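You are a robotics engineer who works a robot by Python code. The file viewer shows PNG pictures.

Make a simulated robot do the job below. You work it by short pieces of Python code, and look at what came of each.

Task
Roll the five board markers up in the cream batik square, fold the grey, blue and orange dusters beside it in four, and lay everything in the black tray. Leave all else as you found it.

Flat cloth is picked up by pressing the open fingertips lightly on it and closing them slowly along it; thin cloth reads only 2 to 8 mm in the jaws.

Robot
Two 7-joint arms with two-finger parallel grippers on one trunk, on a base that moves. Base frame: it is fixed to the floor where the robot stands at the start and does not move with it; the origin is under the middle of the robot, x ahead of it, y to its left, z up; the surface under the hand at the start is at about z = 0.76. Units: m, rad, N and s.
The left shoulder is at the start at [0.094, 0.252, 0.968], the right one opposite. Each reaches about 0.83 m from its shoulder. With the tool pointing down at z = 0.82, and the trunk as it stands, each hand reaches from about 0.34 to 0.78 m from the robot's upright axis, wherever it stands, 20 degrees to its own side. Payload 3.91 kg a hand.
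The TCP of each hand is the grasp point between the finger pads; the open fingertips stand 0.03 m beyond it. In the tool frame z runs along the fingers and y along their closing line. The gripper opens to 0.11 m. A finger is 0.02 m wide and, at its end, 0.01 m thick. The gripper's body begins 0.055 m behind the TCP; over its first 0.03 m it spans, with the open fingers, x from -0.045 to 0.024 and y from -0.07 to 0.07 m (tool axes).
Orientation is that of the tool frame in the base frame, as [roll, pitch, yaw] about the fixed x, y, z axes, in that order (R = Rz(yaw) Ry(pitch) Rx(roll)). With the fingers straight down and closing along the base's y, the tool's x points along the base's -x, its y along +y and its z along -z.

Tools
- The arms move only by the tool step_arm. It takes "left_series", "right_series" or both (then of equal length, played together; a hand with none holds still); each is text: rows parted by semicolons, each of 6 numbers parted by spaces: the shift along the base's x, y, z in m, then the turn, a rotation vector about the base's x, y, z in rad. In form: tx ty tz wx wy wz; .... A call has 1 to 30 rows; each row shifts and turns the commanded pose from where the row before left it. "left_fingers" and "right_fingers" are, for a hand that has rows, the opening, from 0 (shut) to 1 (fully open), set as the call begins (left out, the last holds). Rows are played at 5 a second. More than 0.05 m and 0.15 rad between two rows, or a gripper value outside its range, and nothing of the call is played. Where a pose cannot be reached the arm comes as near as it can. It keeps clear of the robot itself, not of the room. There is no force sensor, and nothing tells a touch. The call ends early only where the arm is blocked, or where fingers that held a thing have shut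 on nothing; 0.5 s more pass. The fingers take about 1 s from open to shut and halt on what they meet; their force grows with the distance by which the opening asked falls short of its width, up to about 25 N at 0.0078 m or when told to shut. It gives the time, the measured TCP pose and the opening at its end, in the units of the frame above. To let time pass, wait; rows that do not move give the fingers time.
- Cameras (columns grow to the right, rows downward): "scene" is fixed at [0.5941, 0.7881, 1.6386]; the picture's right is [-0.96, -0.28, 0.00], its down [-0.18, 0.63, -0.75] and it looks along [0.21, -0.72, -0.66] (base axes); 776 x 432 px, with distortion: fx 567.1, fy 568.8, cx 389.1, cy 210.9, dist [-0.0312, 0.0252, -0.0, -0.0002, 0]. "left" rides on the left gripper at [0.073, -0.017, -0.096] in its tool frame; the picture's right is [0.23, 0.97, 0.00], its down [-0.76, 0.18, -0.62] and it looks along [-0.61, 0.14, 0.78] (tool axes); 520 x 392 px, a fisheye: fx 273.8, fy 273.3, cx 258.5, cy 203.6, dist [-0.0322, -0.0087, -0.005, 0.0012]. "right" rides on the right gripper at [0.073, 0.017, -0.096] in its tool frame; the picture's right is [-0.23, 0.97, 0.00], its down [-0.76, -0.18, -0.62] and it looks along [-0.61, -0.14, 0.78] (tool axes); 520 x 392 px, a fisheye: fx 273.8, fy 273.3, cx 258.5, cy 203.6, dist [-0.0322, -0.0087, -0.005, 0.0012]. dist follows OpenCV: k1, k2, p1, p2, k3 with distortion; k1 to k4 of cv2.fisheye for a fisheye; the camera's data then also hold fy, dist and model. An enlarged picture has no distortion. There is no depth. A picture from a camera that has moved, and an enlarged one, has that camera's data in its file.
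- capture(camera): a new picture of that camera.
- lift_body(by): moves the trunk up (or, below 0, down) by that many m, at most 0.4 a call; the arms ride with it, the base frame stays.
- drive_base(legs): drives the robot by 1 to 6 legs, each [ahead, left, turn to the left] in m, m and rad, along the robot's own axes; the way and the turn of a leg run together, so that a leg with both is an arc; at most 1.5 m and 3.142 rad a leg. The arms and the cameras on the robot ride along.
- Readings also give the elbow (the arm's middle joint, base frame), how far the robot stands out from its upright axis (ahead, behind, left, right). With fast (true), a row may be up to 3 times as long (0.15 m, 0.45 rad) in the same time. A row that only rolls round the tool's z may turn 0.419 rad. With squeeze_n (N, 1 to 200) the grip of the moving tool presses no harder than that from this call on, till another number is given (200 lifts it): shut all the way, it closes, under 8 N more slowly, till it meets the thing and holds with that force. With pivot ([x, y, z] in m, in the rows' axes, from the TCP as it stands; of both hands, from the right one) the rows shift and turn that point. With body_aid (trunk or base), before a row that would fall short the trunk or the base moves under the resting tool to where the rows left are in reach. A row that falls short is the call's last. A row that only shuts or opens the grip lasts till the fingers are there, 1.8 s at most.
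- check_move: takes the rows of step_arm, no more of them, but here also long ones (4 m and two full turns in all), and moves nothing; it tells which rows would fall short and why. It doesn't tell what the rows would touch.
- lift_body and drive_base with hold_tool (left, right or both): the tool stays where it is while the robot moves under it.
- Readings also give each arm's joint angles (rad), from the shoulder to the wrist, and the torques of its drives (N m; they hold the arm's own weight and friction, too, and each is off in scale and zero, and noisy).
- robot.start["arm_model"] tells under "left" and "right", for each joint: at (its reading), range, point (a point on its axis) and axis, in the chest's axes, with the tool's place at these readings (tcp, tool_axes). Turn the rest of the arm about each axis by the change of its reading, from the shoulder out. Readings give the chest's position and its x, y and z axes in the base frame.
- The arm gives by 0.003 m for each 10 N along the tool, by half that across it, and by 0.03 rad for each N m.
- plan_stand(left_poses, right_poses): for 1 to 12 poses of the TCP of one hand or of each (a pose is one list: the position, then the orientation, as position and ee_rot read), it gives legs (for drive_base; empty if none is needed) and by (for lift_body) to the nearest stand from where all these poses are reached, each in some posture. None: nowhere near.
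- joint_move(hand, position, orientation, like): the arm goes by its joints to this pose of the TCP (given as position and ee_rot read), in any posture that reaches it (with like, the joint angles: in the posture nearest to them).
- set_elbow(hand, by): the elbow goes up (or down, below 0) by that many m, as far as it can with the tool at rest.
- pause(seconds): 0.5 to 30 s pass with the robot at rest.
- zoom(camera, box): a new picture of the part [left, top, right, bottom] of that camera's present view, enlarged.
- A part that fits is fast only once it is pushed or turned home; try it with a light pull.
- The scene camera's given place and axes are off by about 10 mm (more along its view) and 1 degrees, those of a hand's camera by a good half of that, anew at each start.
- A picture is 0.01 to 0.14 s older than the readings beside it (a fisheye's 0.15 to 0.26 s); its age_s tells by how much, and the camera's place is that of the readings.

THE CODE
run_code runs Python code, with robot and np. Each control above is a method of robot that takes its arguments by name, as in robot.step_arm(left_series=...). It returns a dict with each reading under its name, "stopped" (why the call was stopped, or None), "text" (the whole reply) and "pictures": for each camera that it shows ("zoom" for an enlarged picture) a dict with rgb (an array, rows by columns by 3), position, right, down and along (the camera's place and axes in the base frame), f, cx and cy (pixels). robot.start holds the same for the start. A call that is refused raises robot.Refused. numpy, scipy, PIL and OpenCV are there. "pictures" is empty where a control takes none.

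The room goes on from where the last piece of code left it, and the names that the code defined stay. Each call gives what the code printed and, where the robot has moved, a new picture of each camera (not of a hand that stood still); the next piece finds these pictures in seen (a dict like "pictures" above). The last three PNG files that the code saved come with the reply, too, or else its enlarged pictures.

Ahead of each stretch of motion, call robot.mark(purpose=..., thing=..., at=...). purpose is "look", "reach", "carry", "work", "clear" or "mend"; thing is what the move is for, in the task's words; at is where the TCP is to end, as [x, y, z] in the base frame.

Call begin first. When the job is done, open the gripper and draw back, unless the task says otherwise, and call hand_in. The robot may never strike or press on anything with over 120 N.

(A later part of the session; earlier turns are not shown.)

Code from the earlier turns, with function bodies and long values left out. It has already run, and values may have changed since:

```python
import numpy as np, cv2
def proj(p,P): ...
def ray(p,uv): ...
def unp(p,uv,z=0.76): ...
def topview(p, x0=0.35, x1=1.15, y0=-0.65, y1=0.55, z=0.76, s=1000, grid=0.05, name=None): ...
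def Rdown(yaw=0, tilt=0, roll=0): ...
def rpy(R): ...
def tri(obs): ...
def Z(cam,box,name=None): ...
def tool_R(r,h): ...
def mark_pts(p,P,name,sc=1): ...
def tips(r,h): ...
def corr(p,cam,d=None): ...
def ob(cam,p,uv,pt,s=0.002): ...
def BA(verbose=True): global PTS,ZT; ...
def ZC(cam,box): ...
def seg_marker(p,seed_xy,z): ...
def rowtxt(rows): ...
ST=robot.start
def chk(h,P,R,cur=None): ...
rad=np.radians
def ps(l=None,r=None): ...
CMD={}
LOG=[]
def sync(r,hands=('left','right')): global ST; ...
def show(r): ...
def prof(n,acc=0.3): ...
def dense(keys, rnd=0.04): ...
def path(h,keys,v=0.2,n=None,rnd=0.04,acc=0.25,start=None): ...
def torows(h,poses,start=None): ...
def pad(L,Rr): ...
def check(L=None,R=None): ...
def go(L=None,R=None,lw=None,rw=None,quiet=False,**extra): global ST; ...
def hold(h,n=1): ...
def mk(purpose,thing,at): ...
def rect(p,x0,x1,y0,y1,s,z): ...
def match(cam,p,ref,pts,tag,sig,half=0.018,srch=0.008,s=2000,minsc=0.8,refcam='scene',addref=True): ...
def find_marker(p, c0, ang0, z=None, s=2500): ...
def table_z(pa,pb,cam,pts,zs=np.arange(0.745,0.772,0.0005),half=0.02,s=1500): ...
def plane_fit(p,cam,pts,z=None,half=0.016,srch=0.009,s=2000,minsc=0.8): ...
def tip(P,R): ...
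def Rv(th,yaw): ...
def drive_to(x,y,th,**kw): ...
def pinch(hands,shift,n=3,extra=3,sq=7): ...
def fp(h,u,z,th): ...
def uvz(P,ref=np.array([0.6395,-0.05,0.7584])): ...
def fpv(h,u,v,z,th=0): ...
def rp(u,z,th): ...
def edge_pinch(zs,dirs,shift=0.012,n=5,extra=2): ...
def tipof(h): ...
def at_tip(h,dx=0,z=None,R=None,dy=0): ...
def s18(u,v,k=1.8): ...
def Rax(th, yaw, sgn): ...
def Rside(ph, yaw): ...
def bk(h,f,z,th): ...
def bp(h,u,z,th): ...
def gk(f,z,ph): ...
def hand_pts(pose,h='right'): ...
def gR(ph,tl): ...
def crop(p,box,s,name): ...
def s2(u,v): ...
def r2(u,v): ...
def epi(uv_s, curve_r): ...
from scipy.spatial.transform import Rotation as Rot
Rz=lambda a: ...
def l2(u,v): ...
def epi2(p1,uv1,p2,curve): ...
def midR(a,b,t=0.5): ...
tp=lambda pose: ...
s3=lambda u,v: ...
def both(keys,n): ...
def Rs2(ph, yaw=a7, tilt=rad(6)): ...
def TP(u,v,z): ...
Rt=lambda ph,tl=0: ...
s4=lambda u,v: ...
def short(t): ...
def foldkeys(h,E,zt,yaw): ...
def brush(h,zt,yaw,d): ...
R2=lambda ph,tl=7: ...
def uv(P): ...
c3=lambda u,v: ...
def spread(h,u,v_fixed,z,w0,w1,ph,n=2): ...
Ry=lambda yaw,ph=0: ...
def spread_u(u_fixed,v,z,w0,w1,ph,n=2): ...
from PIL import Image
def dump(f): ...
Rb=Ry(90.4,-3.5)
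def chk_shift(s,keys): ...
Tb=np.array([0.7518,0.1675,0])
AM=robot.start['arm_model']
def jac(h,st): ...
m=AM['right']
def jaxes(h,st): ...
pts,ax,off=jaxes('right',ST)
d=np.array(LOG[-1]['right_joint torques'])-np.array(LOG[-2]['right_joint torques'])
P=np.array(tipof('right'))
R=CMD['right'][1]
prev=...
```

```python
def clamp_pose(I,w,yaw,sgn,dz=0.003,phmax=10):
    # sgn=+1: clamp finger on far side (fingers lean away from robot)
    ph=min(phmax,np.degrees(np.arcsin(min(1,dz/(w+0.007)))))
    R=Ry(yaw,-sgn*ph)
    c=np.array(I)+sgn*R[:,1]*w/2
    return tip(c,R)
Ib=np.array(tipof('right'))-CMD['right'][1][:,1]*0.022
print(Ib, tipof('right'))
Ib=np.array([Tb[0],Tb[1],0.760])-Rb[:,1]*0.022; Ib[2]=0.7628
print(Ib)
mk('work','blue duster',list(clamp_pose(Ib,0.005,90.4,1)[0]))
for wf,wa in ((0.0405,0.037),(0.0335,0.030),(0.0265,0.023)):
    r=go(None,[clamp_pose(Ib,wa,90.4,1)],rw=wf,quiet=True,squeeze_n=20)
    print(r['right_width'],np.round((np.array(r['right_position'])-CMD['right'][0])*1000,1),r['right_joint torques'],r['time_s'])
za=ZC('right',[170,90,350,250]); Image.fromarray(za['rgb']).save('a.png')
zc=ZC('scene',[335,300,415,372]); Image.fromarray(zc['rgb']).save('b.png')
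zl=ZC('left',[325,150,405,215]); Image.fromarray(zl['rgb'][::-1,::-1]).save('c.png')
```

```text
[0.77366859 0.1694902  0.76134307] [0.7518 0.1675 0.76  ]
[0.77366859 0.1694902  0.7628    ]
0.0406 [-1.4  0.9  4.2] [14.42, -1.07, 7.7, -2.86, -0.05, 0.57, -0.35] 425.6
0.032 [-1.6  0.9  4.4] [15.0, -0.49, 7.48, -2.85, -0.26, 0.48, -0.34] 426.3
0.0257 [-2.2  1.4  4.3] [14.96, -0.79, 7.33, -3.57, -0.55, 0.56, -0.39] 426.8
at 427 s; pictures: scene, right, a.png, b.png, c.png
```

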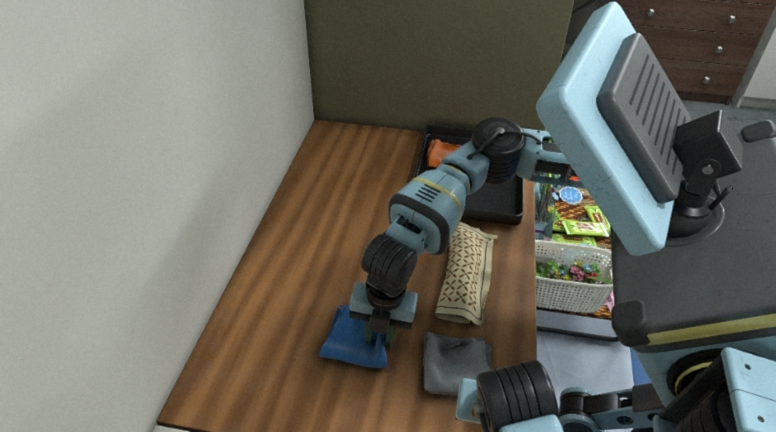

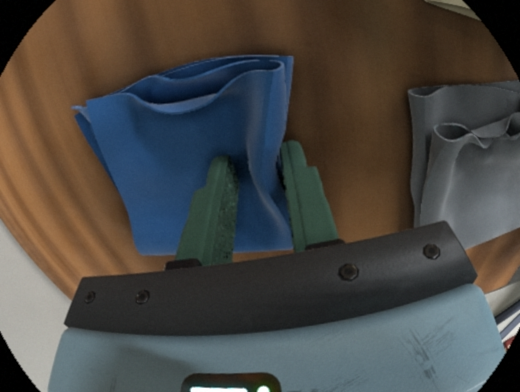

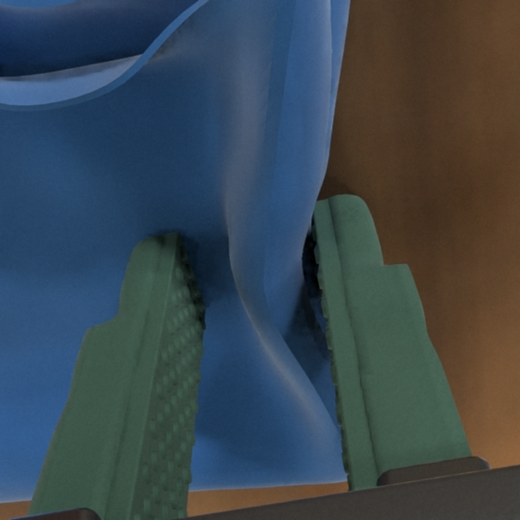

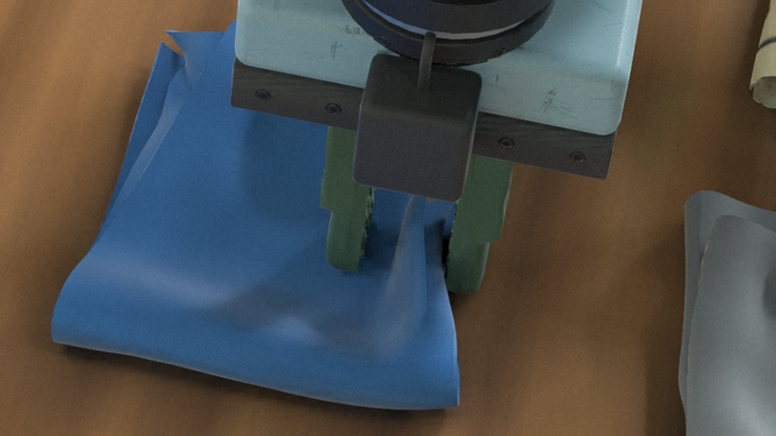

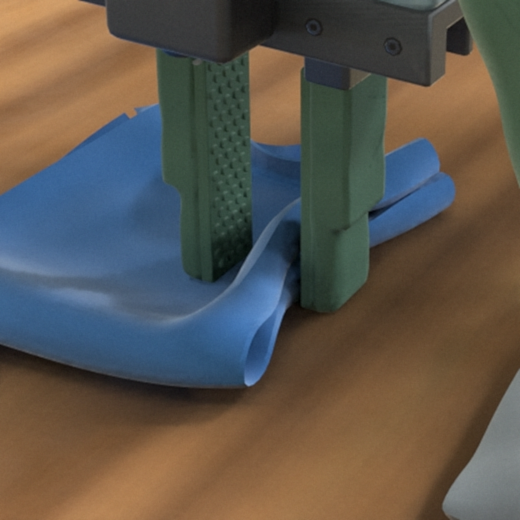

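```python
for wf,wa in ((0.0195,0.016),(0.0135,0.010)):
    r=go(None,[clamp_pose(Ib,wa,90.4,1)],rw=wf,quiet=True,squeeze_n=20)
    print(r['right_width'],np.round((np.array(r['right_position'])-CMD['right'][0])*1000,1),r['right_joint torques'],r['time_s'])
Ib2=Ib+[0,0,0.0015]
r=go(None,[clamp_pose(Ib2,0.007,90.4,1)]*3,rw=0,quiet=True,squeeze_n=25)
print(r['right_width'],np.round((np.array(r['right_position'])-CMD['right'][0])*1000,1),r['right_joint torques'],r['time_s'])
za=ZC('right',[170,90,350,250]); Image.fromarray(za['rgb']).save('a.png')
zc=ZC('scene',[320,295,415,377]); Image.fromarray(zc['rgb']).save('b.png')
zl=ZC('left',[325,150,405,215]); Image.fromarray(zl['rgb'][::-1,::-1]).save('c.png')
```

```text
0.0187 [-2.2  1.   4.6] [14.28, -0.24, 6.87, -3.59, -0.66, 0.54, -0.35] 427.5
0.0143 [-4.1  1.1  4.8] [15.72, -0.13, 7.79, -4.51, -1.16, 0.98, -0.36] 428.1
0.0099 [-0.4  1.6  3.2] [15.52, 0.07, 7.8, -2.3, -0.01, 0.15, -0.3] 429.2
at 429 s; pictures: scene, right, a.png, b.png, c.png
```

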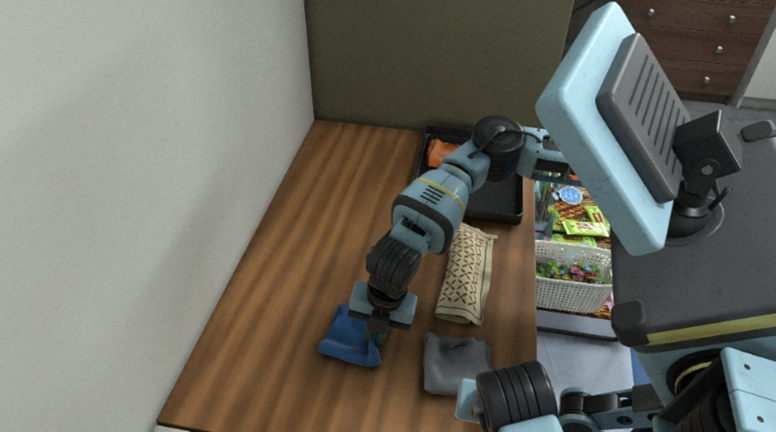

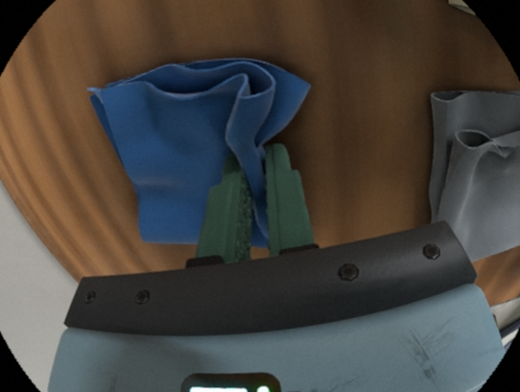

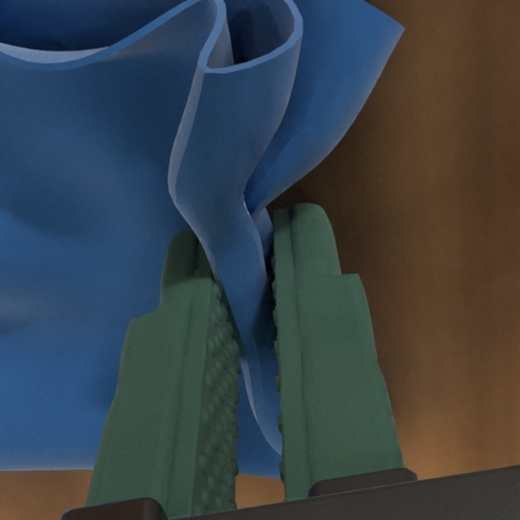

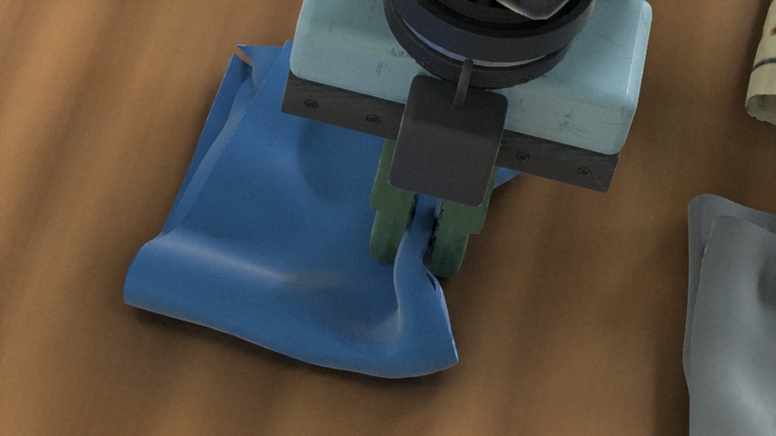

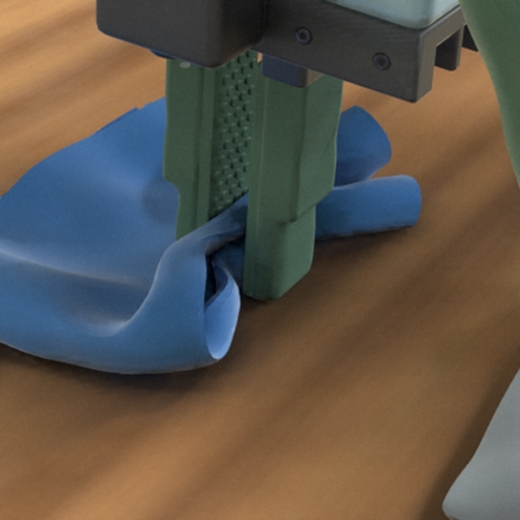

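```python
P0=np.array(tipof('right')); print(P0)
mk('carry','blue duster',list(tip(TP(0.16,0.08,0.79),Ry(90,-10))[0]))
PR=path('right',[tip(P0+[0.003,0,0.02],Ry(90.4,-12)),tip(P0+[0.016,0.001,0.055],Ry(90.4,-14))],n=6)
r=go(None,PR)
za=ZC('right',[110,40,350,260]); Image.fromarray(za['rgb']).save('a.png')
zc=ZC('scene',[310,270,420,377]); Image.fromarray(zc['rgb']).save('b.png')
zl=ZC('left',[330,145,435,240]); Image.fromarray(zl['rgb'][::-1,::-1]).save('c.png')
```

```text
[0.77023595 0.1691778  0.76369223]
left [0.5396, 0.3584, 0.9335] err [ 0.1  0.9 -0.2] rot [0.1 0.  0. ] w 0.0239 elb [0.3699, 0.6969, 1.0461] 
   q [2.325, 1.365, -1.424, 2.445, 1.99, -1.318, -0.403] tq [5.0, -0.37, 6.47, -3.89, 0.27, 0.46, -0.1]
right [0.7795, 0.1703, 0.8478] err [ 0.5  0.8 -0. ] rot [-0.   0.2  0.1] w 0.0034 elb [0.607, -0.1121, 1.0731] 
   q [2.327, 0.044, -1.78, 1.311, 1.55, -1.323, -0.382] tq [18.18, -0.57, 9.96, -2.78, -0.07, 0.13, -0.29]
t 430.9 stopped None base [0.1914, 0.1235, 0.003] chest [0.2591, 0.1248, 1.038]
at 431 s; pictures: scene, right, a.png, b.png, c.png
```

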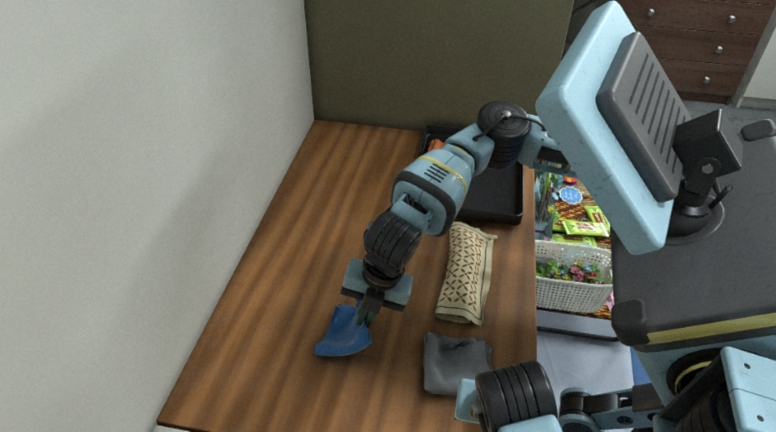

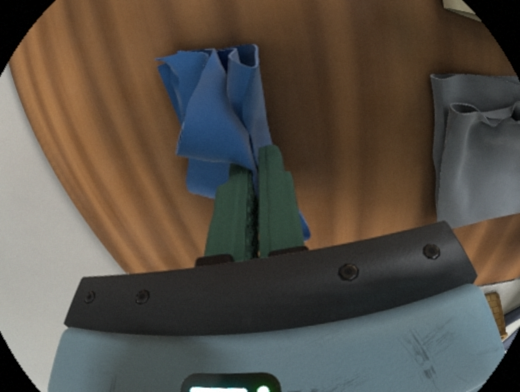

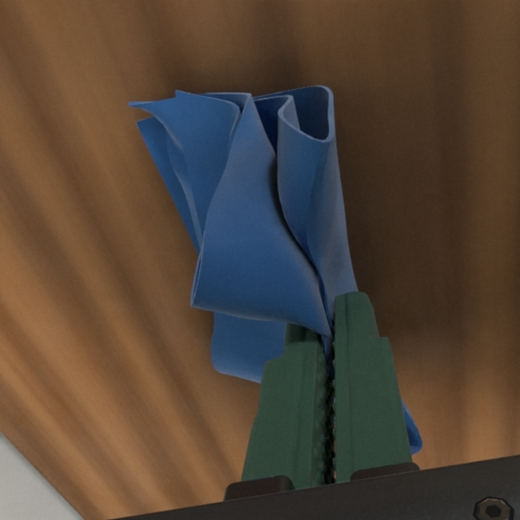

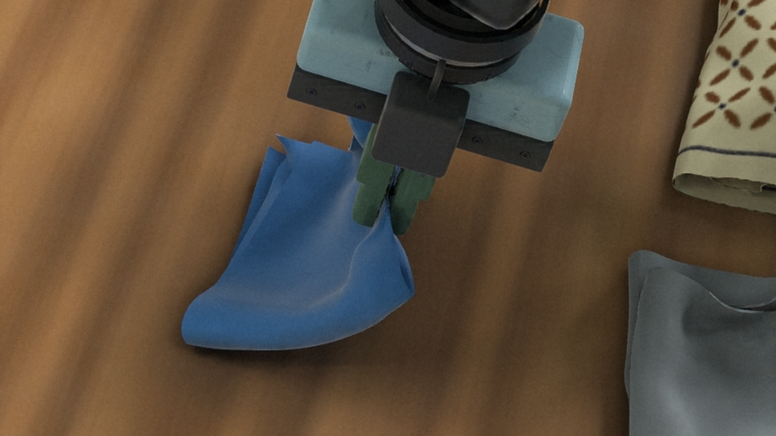

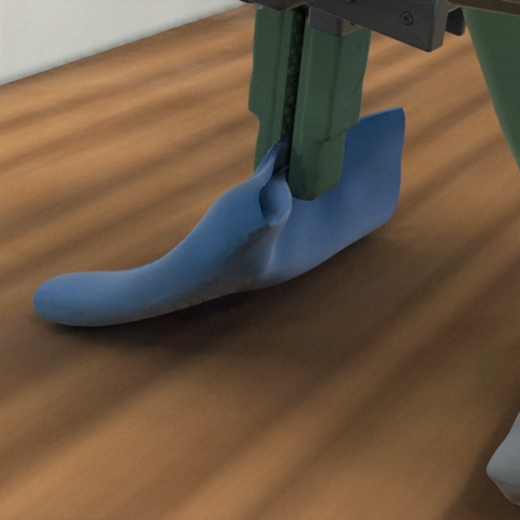

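```python
za=ZC('right',[215,120,305,205]); Image.fromarray(za['rgb']).save('a.png')
zc=ZC('scene',[345,295,390,340]); Image.fromarray(zc['rgb']).save('b.png')
zl=ZC('left',[348,180,398,230]); Image.fromarray(zl['rgb'][::-1,::-1]).save('c.png')
```

```text
at 431 s; pictures: a.png, b.png, c.png
```

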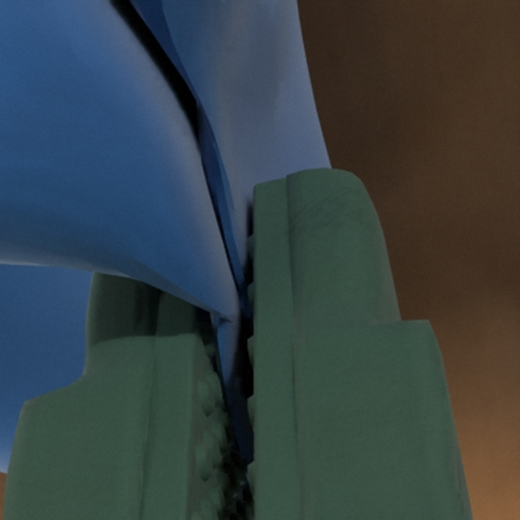

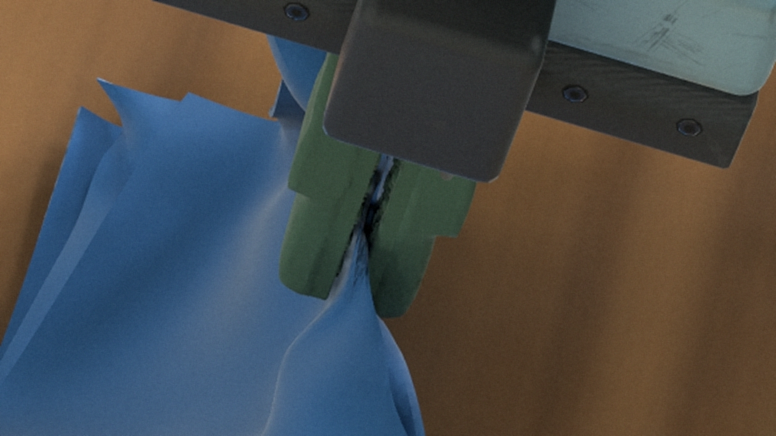

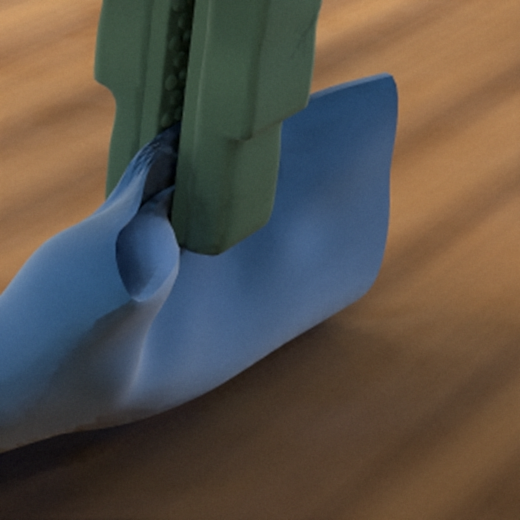

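```python
mk('carry','blue duster',list(tip(TP(0.16,0.08,0.79),Ry(90,-10))[0]))
keys=[tip([0.808,0.168,0.865],Ry(90.4,-12)),tip([0.815,0.14,0.915],Ry(90.4,-8)),tip([0.805,0.0,0.93],Ry(90,-4)),tip(TP(0.222,0.08,0.93),Ry(90,0))]
PR=path('right',keys,v=0.16)
print(len(PR),check(None,PR))
r=go(None,PR)
za=ZC('right',[130,40,370,260]); Image.fromarray(za['rgb']).save('a.png')
zc=ZC('scene',[385,90,545,235]); Image.fromarray(zc['rgb']).save('b.png')
```

```text
22 every row is in reach
left [0.5397, 0.3584, 0.9336] err [ 0.2  0.9 -0.1] rot [0.1 0.  0. ] w 0.0239 elb [0.3699, 0.6969, 1.0461] 
   q [2.327, 1.365, -1.422, 2.445, 1.993, -1.319, -0.401] tq [5.08, -0.76, 6.2, -3.77, 0.22, 0.52, -0.09]
right [0.7603, -0.2969, 0.9599] err [ 0.4  0.2 -0.1] rot [-0.1 -0.  -0.2] w 0.0034 elb [0.472, -0.3901, 1.091] 
   q [2.512, 0.997, -1.71, 1.405, 1.728, -1.747, -1.239] tq [15.11, -4.93, 10.34, -1.9, 0.13, -0.02, -0.3]
t 435.6 stopped None base [0.1914, 0.1235, 0.003] chest [0.2592, 0.1249, 1.0373]
at 436 s; pictures: scene, right, a.png, b.png
```

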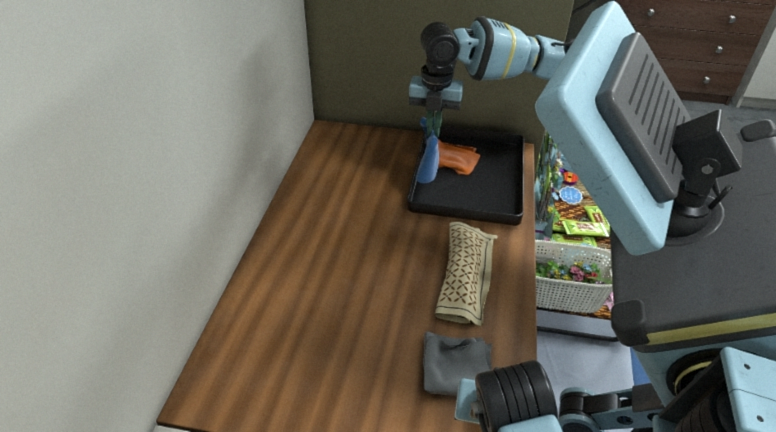

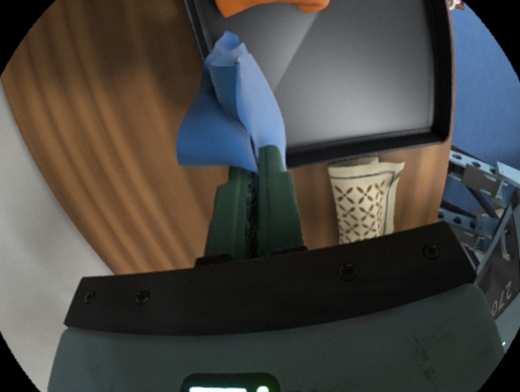

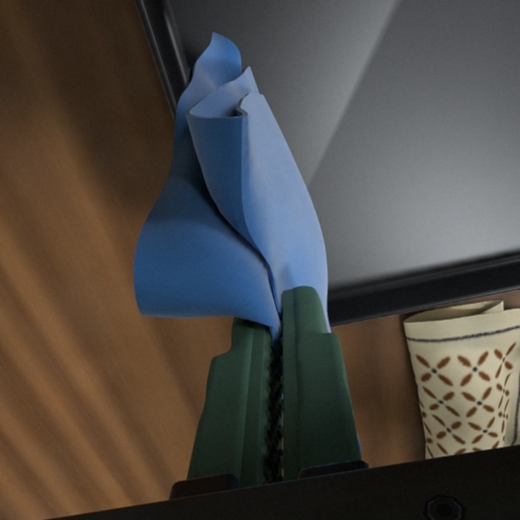

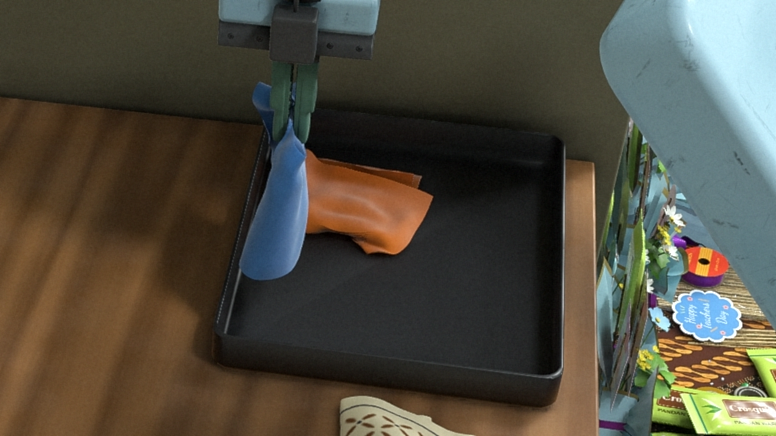

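```python
for px in [(265,278),(242,265),(297,262)]:
    print('spine bottom',px,[ (z,np.round(uv(unp(zc,px,z)[0]),3)) for z in (0.80,0.81,0.82)])
for px in [(213,33),(248,68),(180,105)]:
    print('free corner',px,[ (z,np.round(uv(unp(za,px,z)[0]),3)) for z in (0.80,0.81,0.82,0.83)])
zl=ZC('left',[255,205,345,290]); Image.fromarray(zl['rgb'][::-1,::-1]).save('a.png')
print(proj(corr(seen.get('left',r['pictures'].get('left',None)) ,'left'),TP(0.23,0.08,0.87)) if 'left' in seen else '')
```

```text
spine bottom (265, 278) [(0.8, array([0.236, 0.063, 0.8  ])), (0.81, array([0.235, 0.05 , 0.81 ])), (0.82, array([0.234, 0.037, 0.82 ]))]
spine bottom (242, 265) [(0.8, array([0.257, 0.076, 0.8  ])), (0.81, array([0.256, 0.063, 0.81 ])), (0.82, array([0.254, 0.05 , 0.82 ]))]
spine bottom (297, 262) [(0.8, array([0.213, 0.089, 0.8  ])), (0.81, array([0.212, 0.076, 0.81 ])), (0.82, array([0.212, 0.063, 0.82 ]))]
free corner (213, 33) [(0.8, array([0.237, 0.153, 0.8  ])), (0.81, array([0.235, 0.152, 0.81 ])), (0.82, array([0.234, 0.152, 0.82 ])), (0.83, array([0.233, 0.152, 0.83 ]))]
free corner (248, 68) [(0.8, array([0.225, 0.137, 0.8  ])), (0.81, array([0.224, 0.137, 0.81 ])), (0.82, array([0.224, 0.138, 0.82 ])), (0.83, array([0.223, 0.138, 0.83 ]))]
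free corner (180, 105) [(0.8, array([0.261, 0.13 , 0.8  ])), (0.81, array([0.259, 0.131, 0.81 ])), (0.82, array([0.257, 0.132, 0.82 ])), (0.83, array([0.254, 0.133, 0.83 ]))]
[[274.86443377 287.79495987]]
at 436 s; pictures: a.png
```

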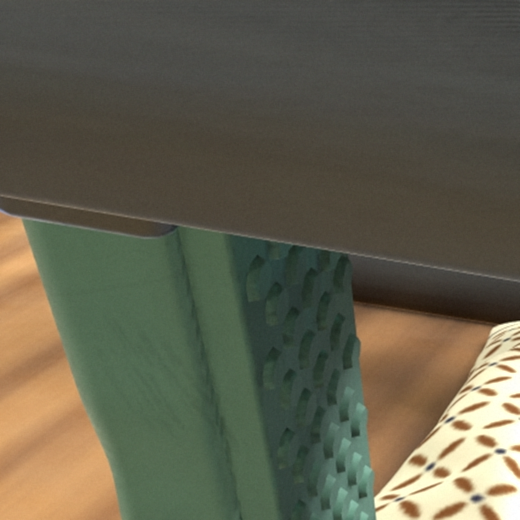

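```python
keys=[tip(TP(0.182,0.082,0.888),Ry(90,-32))]
PR=path('right',keys,n=8)
print(len(PR),check(None,PR))
r=go(None,PR)
za=ZC('right',[110,20,370,260]); Image.fromarray(za['rgb']).save('a.png')
zc=ZC('scene',[395,110,515,230]); Image.fromarray(zc['rgb']).save('b.png')
```

```text
8 every row is in reach
left [0.5396, 0.3584, 0.9336] err [ 0.1  0.9 -0.1] rot [0.1 0.  0. ] w 0.0239 elb [0.3699, 0.6969, 1.0461] 
   q [2.327, 1.365, -1.422, 2.445, 1.993, -1.319, -0.401] tq [5.24, -0.72, 6.34, -3.75, 0.11, 0.55, -0.08]
right [0.7048, -0.3023, 0.9136] err [0.4 1.5 0.2] rot [ 0.4  0.1 -0.1] w 0.0034 elb [0.335, -0.456, 1.0369] 
   q [2.407, 1.484, -1.667, 2.065, 1.382, -1.197, -1.026] tq [8.3, -4.49, 10.79, -2.24, 0.02, 0.53, -0.36]
t 437.6 stopped None base [0.1914, 0.1235, 0.003] chest [0.2591, 0.1249, 1.0373]
at 438 s; pictures: scene, right, a.png, b.png
```

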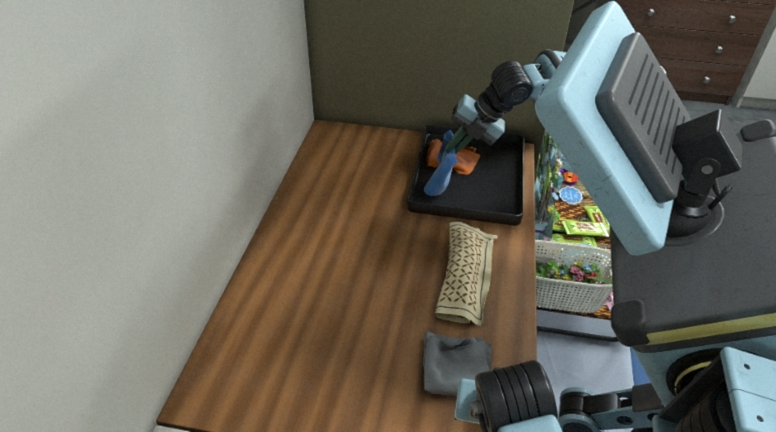

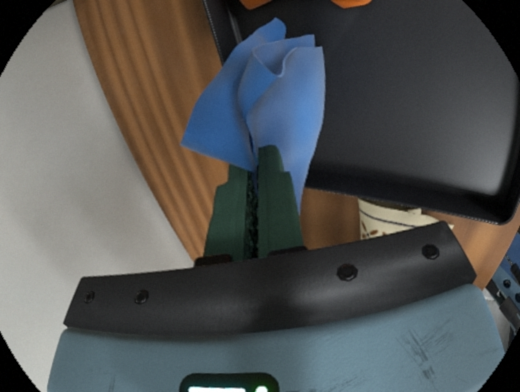

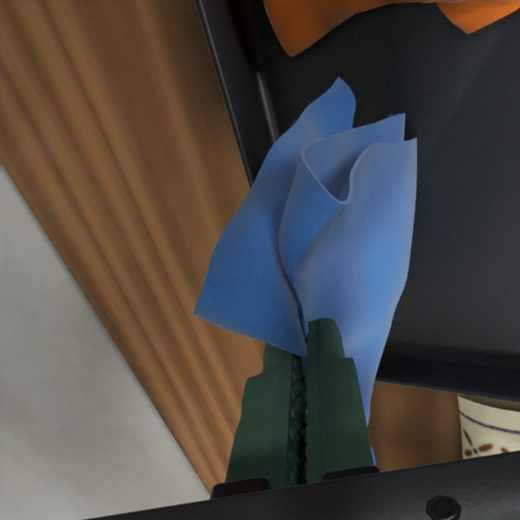

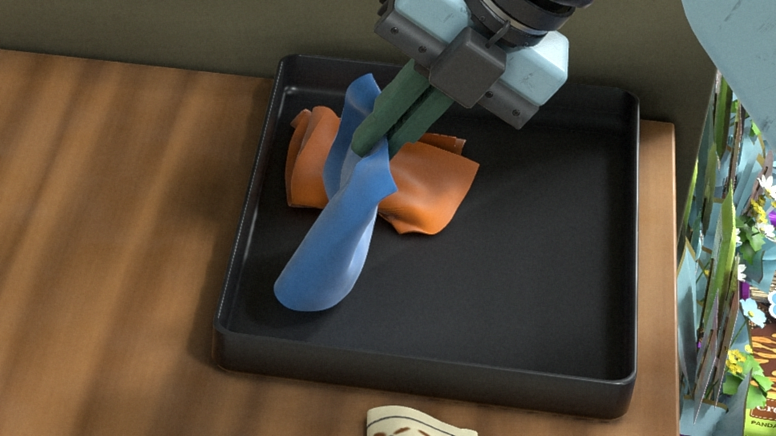

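```python
for px in [(300,311),(274,292),(345,297)]:
    print('spine bottom',px,[ (z,np.round(uv(unp(zc,px,z)[0]),3)) for z in (0.765,0.775,0.785)])
for px in [(338,77),(405,113),(417,138)]:
    print('free corner',px,[ (z,np.round(uv(unp(za,px,z)[0]),3)) for z in (0.77,0.78,0.79,0.80)])
print('orange',[np.round(uv(unp(za,px,0.775)[0]),3) for px in [(293,57),(470,33),(440,3)]])
```

```text
spine bottom (300, 311) [(0.765, array([0.218, 0.059, 0.765])), (0.775, array([0.217, 0.046, 0.775])), (0.785, array([0.216, 0.034, 0.785]))]
spine bottom (274, 292) [(0.765, array([0.238, 0.075, 0.765])), (0.775, array([0.236, 0.063, 0.775])), (0.785, array([0.235, 0.051, 0.785]))]
spine bottom (345, 297) [(0.765, array([0.189, 0.079, 0.765])), (0.775, array([0.189, 0.067, 0.775])), (0.785, array([0.188, 0.054, 0.785]))]
free corner (338, 77) [(0.77, array([0.218, 0.152, 0.77 ])), (0.78, array([0.213, 0.152, 0.78 ])), (0.79, array([0.208, 0.151, 0.79 ])), (0.8, array([0.202, 0.151, 0.8  ]))]
free corner (405, 113) [(0.77, array([0.187, 0.131, 0.77 ])), (0.78, array([0.183, 0.132, 0.78 ])), (0.79, array([0.179, 0.133, 0.79 ])), (0.8, array([0.175, 0.134, 0.8  ]))]
free corner (417, 138) [(0.77, array([0.182, 0.12 , 0.77 ])), (0.78, array([0.178, 0.122, 0.78 ])), (0.79, array([0.174, 0.123, 0.79 ])), (0.8, array([0.171, 0.125, 0.8  ]))]
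orange [array([0.238, 0.164, 0.775]), array([0.156, 0.152, 0.775]), array([0.168, 0.164, 0.775])]
at 438 s; pictures: none, as the robot has not moved
```

```python
vc=0.082
Rl=Ry(90,-32)
P1=path('right',[tip(TP(0.214,vc,0.889),Rl)],n=3)
keys=[tip(TP(0.214+du,vc,0.770+h),Rl) for du,h in ((-0.02,0.108),(-0.04,0.091),(-0.065,0.066),(-0.088,0.038),(-0.104,0.014))]
P2=path('right',keys,n=11,start=P1[-1])
r=go(None,P1+[P1[-1]]+P2)
za=ZC('right',[90,20,370,260]); Image.fromarray(za['rgb']).save('a.png')
zc=ZC('scene',[400,125,515,230]); Image.fromarray(zc['rgb']).save('b.png')
```

```text
left [0.5396, 0.3584, 0.9335] err [ 0.1  0.9 -0.2] rot [0.1 0.  0. ] w 0.0239 elb [0.3701, 0.697, 1.045] 
   q [2.33, 1.365, -1.419, 2.443, 1.995, -1.321, -0.401] tq [4.55, -0.26, 6.25, -3.34, 0.14, 0.45, -0.21]
right [0.6327, -0.309, 0.8095] err [0.1 0.8 0.1] rot [ 0.  -0.1  0. ] w 0.0034 elb [0.262, -0.4611, 1.015] 
   q [2.279, 1.703, -1.866, 2.278, 1.121, -0.96, -0.949] tq [4.37, -2.82, 10.06, -0.64, -0.13, 0.39, -0.3]
t 441.5 stopped None base [0.1914, 0.1235, 0.003] chest [0.2595, 0.1247, 1.0365]
at 441 s; pictures: scene, right, a.png, b.png
```

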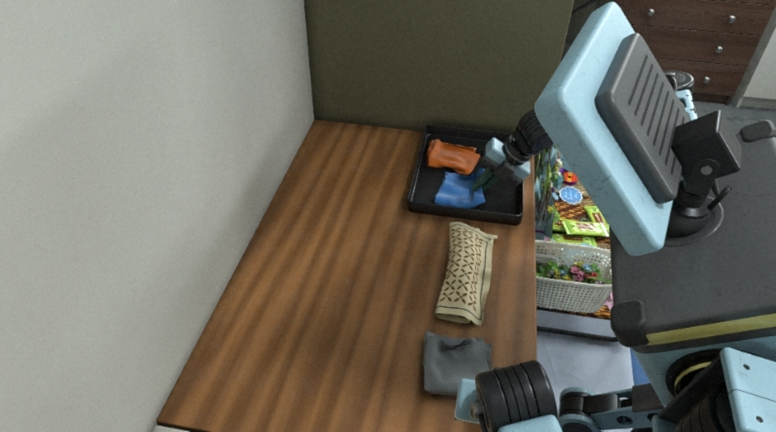

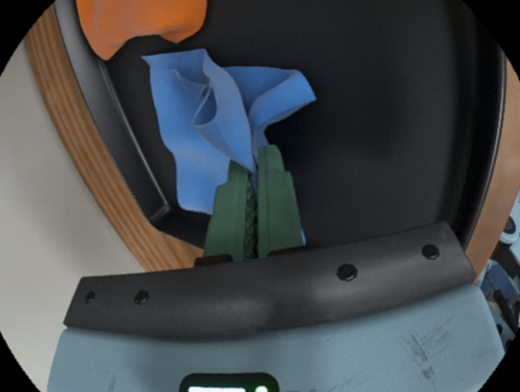

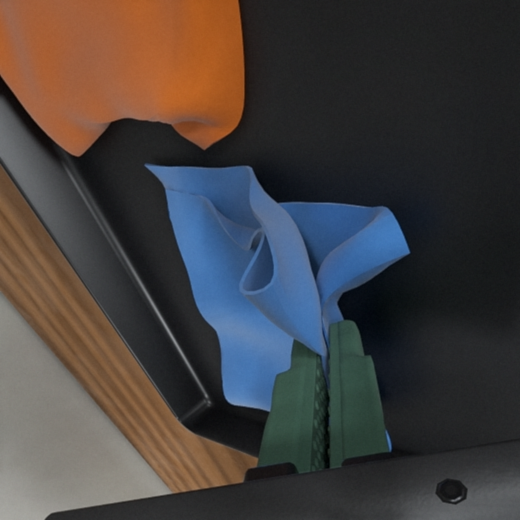

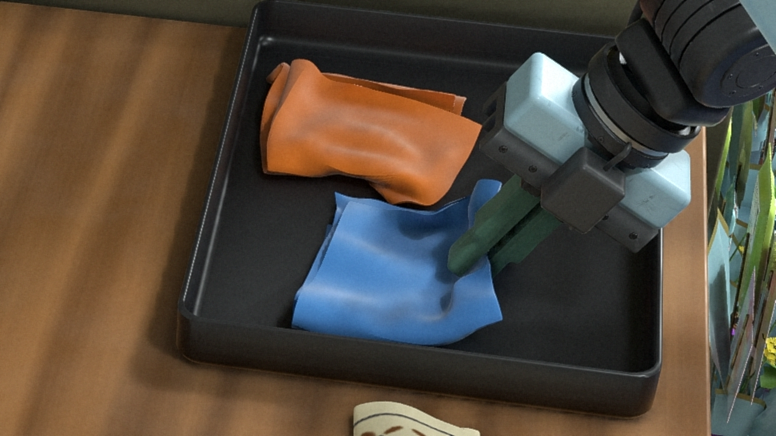

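```python
print([np.round(uv(unp(zc,px,0.765)[0]),3) for px in [(293,326),(335,193),(501,320),(440,345)]])
P=path('right',[tip(TP(0.135,vc+0.002,0.782),Rl)],n=4)
r=go(None,P)
za=ZC('right',[90,20,370,260]); Image.fromarray(za['rgb']).save('a.png')
zc=ZC('scene',[400,125,515,230]); Image.fromarray(zc['rgb']).save('b.png')
```

```text
[array([0.205, 0.03 , 0.765]), array([0.194, 0.163, 0.765]), array([0.086, 0.059, 0.765]), array([0.12 , 0.029, 0.765])]
left [0.5396, 0.3584, 0.9336] err [ 0.1  0.9 -0.1] rot [0.1 0.  0. ] w 0.0239 elb [0.3701, 0.697, 1.045] 
   q [2.33, 1.365, -1.419, 2.443, 1.995, -1.321, -0.401] tq [4.36, -0.75, 6.19, -3.72, 0.15, 0.43, -0.09]
right [0.6578, -0.3091, 0.8073] err [ 0.1  0.6 -0.1] rot [ 0.  -0.1 -0.1] w 0.0034 elb [0.289, -0.4611, 1.018] 
   q [2.265, 1.625, -1.855, 2.203, 1.129, -0.944, -0.937] tq [6.31, -2.58, 10.26, -0.72, -0.08, 0.4, -0.31]
t 442.7 stopped None base [0.1914, 0.1235, 0.003] chest [0.2595, 0.1247, 1.0365]
at 443 s; pictures: scene, right, a.png, b.png
```

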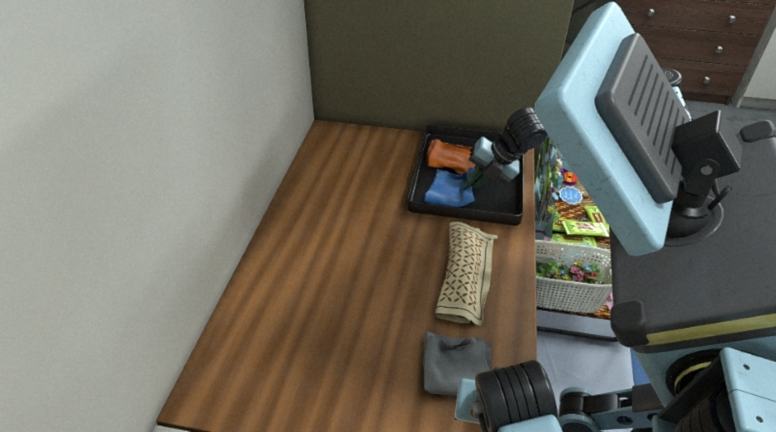

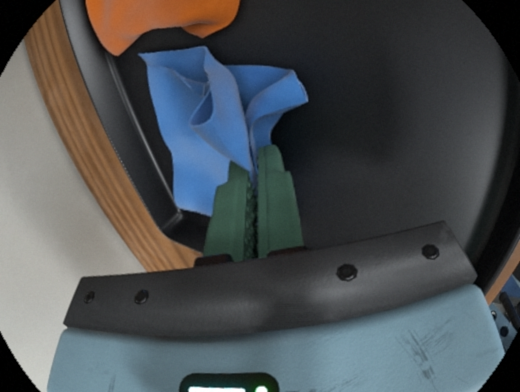

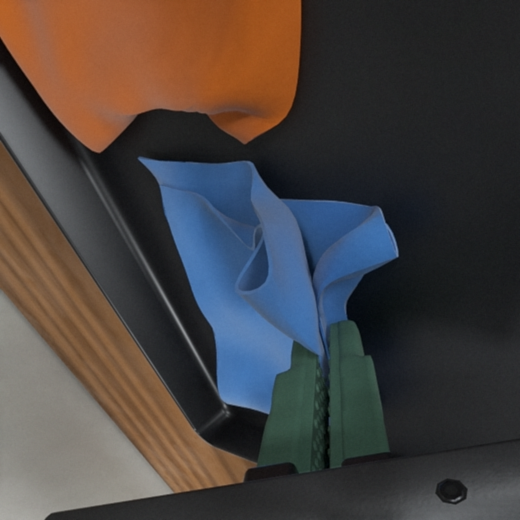

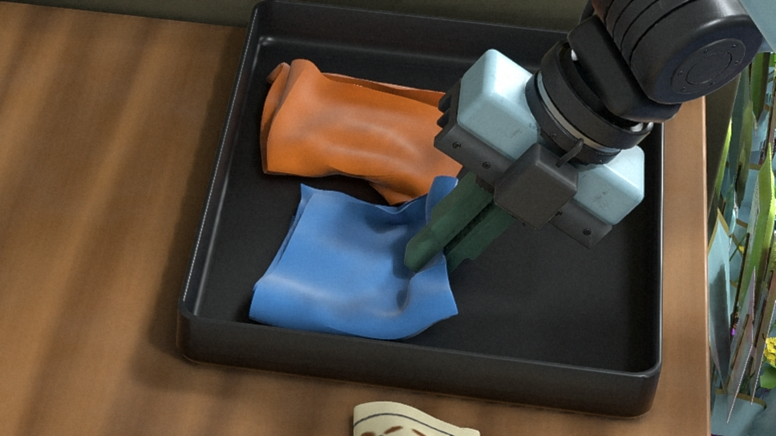

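```python
Rl2=Ry(90,-44)
P=path('right',[tip(TP(0.157,vc+0.002,0.7825),Rl2)],n=4)
print(check(None,P))
r=go(None,P,quiet=True)
print(np.round((np.array(r['right_position'])-CMD['right'][0])*1000,1))
mk('clear','blue duster',list(tip(TP(0.11,vc,0.80),Rl2)[0]))
P=[tip(TP(0.160,vc+0.002,0.786),Rl2)]*2
r=go(None,P,rw=0.014,quiet=True)
print(r['right_width'],np.round((np.array(r['right_position'])-CMD['right'][0])*1000,1))
P=path('right',[tip(TP(0.135,vc+0.002,0.789),Ry(90,-38)),tip(TP(0.112,vc+0.002,0.805),Ry(90,-28))],n=5)
r=go(None,P)
za=ZC('right',[90,20,370,260]); Image.fromarray(za['rgb']).save('a.png')
zc=ZC('scene',[400,125,515,230]); Image.fromarray(zc['rgb']).save('b.png')
```

```text
every row is in reach
[-0.2  0.7  0.3]
0.0143 [-0.2  1.5  0.1]
left [0.5396, 0.3584, 0.9336] err [ 0.1  0.9 -0.1] rot [0.1 0.  0. ] w 0.0239 elb [0.3701, 0.697, 1.045] 
   q [2.33, 1.365, -1.419, 2.443, 1.995, -1.321, -0.401] tq [4.28, -0.65, 6.58, -4.61, 0.21, 0.49, -0.16]
right [0.6373, -0.3111, 0.8313] err [ 0.7  0.4 -0.2] rot [-0.  0.  0.] w 0.0143 elb [0.2759, -0.4611, 1.02] 
   q [2.253, 1.665, -1.74, 2.241, 1.255, -1.086, -1.002] tq [5.11, -1.86, 10.11, -1.24, 0.02, 0.48, -0.36]
t 446.4 stopped None base [0.1914, 0.1235, 0.003] chest [0.2594, 0.1247, 1.0365]
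at 446 s; pictures: scene, right, a.png, b.png
```

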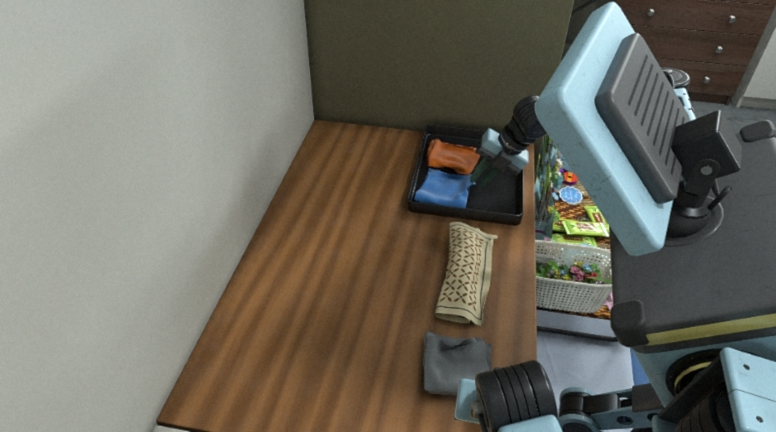

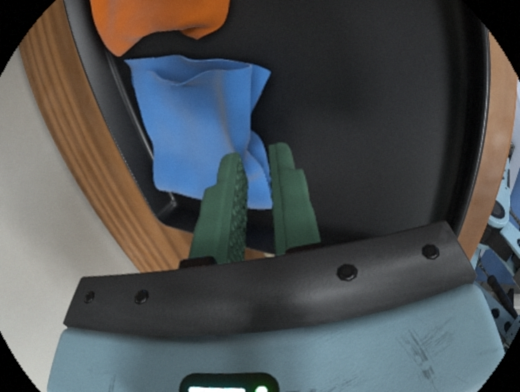

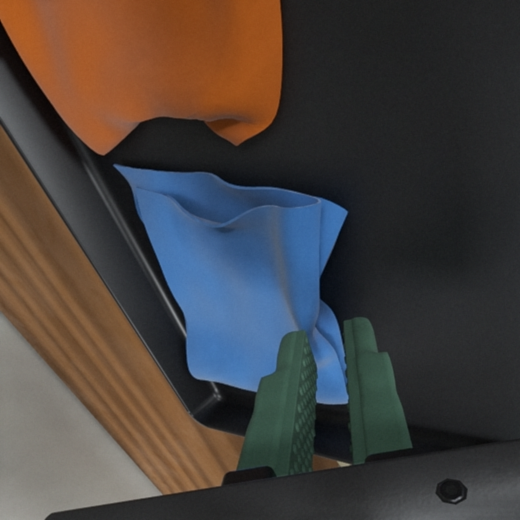

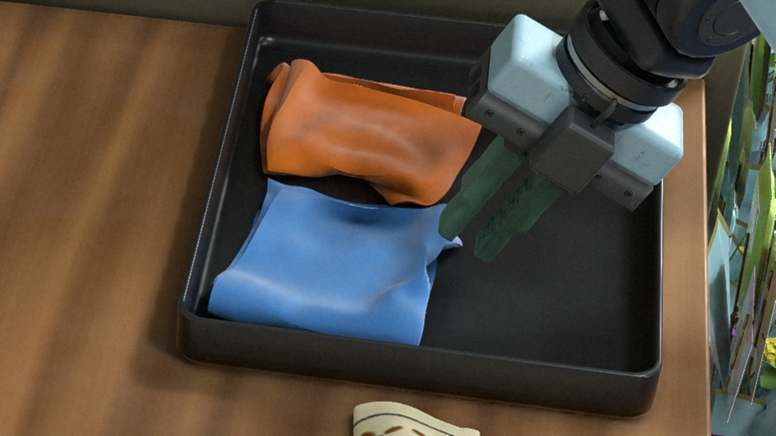

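```python
ng=np.array([np.cos(rad(13.2)),np.sin(rad(13.2)),0])
Eg=np.array([0.6695,0.2005,0]); yg=98.4
Rg=Ry(yg,3.5); w0=0.046
Tg=Eg-ng*(w0/2-0.005)
mk('reach','grey duster',list(tip([Tg[0],Tg[1],0.765],Rg)[0]))
keys=[tip(TP(0.11,0.06,0.855),Ry(91,-22)),tip([0.65,0.08,0.865],Ry(96,-2)),tip([Tg[0],Tg[1],0.815],Rg)]
PR=path('right',keys,v=0.22)
print(len(PR),check(None,PR))
r=go(None,PR,rw=w0)
zg=ZC('right',[150,20,400,250])
topview(zg,0.50,0.72,0.07,0.29,z=0.768,s=3600,grid=0.02,name='a.png')
zc=ZC('scene',[400,115,535,230]); Image.fromarray(zc['rgb']).save('b.png')
print(tipof('right'))
```

```text
16 every row is in reach
left [0.5396, 0.3583, 0.9336] err [ 0.1  0.8 -0.1] rot [ 0.1  0.  -0.1] w 0.0239 elb [0.3711, 0.6961, 1.0429] 
   q [2.292, 1.363, -1.382, 2.445, 1.99, -1.328, -0.398] tq [4.38, -0.15, 6.52, -4.13, 0.16, 0.61, -0.13]
right [0.6548, 0.1969, 0.8448] err [ 1.   0.1 -0.1] rot [-0.1  0.   0. ] w 0.0463 elb [0.608, -0.102, 1.0599] 
   q [2.281, 0.016, -1.674, 1.503, 1.745, -1.499, -0.328] tq [16.56, 0.07, 10.75, -1.79, 0.19, 0.12, -0.29]
t 450.0 stopped None base [0.1914, 0.1235, 0.003] chest [0.2592, 0.1248, 1.0373]
[0.65197558 0.19638968 0.815     ]
at 450 s; pictures: scene, right, a.png, b.png
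```

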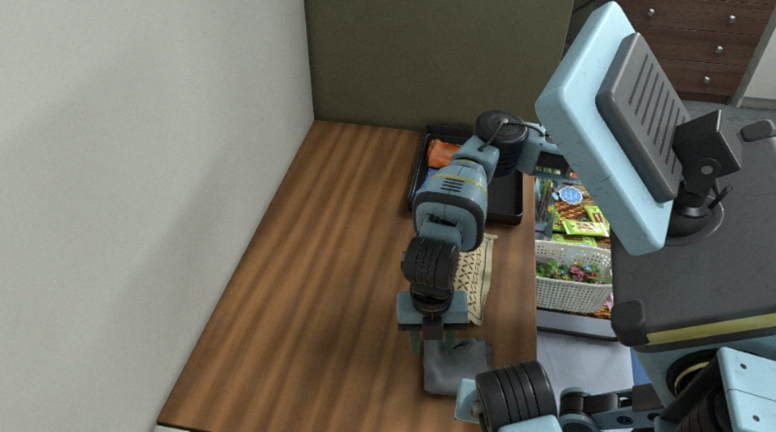

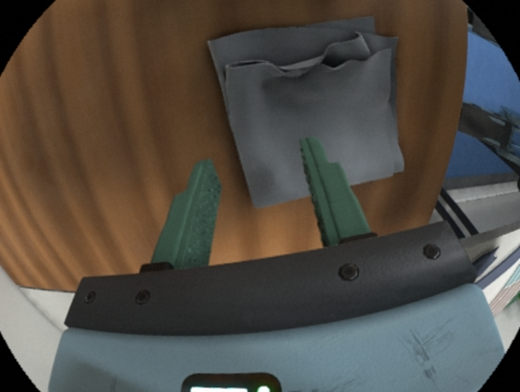

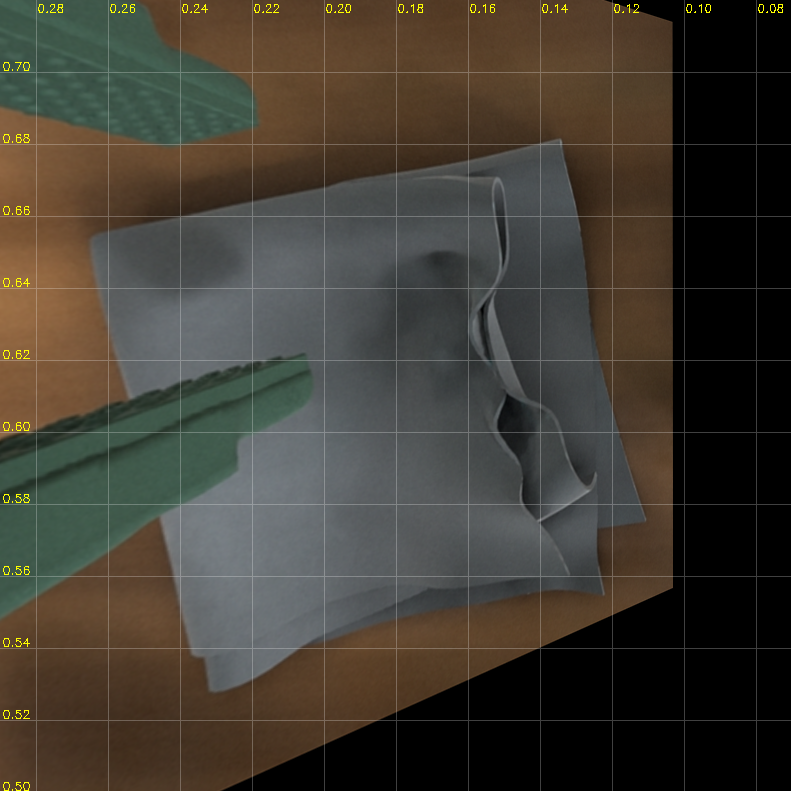

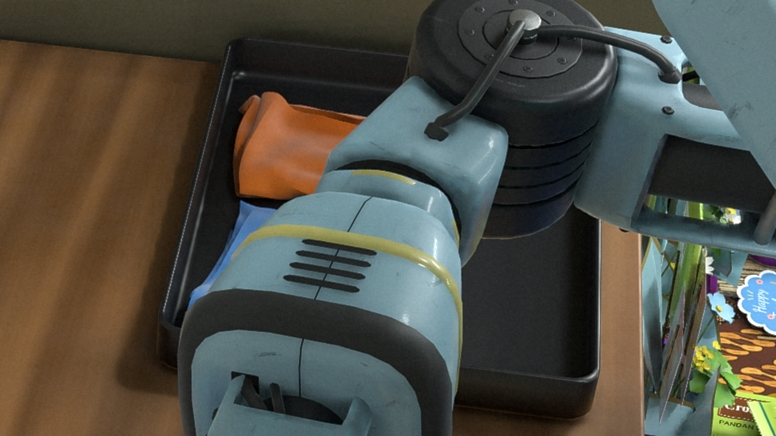

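```python
yg=97.0; Rg=Ry(yg,3.5)
Tg=np.array([0.6498,0.1975,0])
PR=path('right',[tip([Tg[0],Tg[1],0.7615],Rg)],n=6)
r=go(None,PR)
za=ZC('right',[170,90,350,250]); Image.fromarray(za['rgb']).save('a.png')
zc=ZC('scene',[400,320,500,410]); Image.fromarray(zc['rgb']).save('b.png')
zl=ZC('left',[280,110,390,220]); Image.fromarray(zl['rgb'][::-1,::-1]).save('c.png')
```

```text
left [0.5392, 0.3584, 0.9338] err [-0.3  0.9  0.1] rot [ 0.1  0.  -0.1] w 0.0239 elb [0.371, 0.6969, 1.0432] 
   q [2.292, 1.363, -1.381, 2.443, 1.991, -1.328, -0.398] tq [4.3, -0.69, 5.72, -3.26, 0.14, 0.56, -0.2]
right [0.652, 0.1982, 0.795] err [0.4 0.3 3.6] rot [-0.  -0.3 -0. ] w 0.046 elb [0.609, -0.0999, 1.033] 
   q [2.206, 0.007, -1.737, 1.504, 1.672, -1.426, -0.291] tq [14.65, -0.89, 7.9, -1.89, -0.04, 0.14, -0.27]
t 451.7 stopped None base [0.1913, 0.1235, 0.003] chest [0.2588, 0.1248, 1.0371]
at 452 s; pictures: scene, right, a.png, b.png, c.png
```

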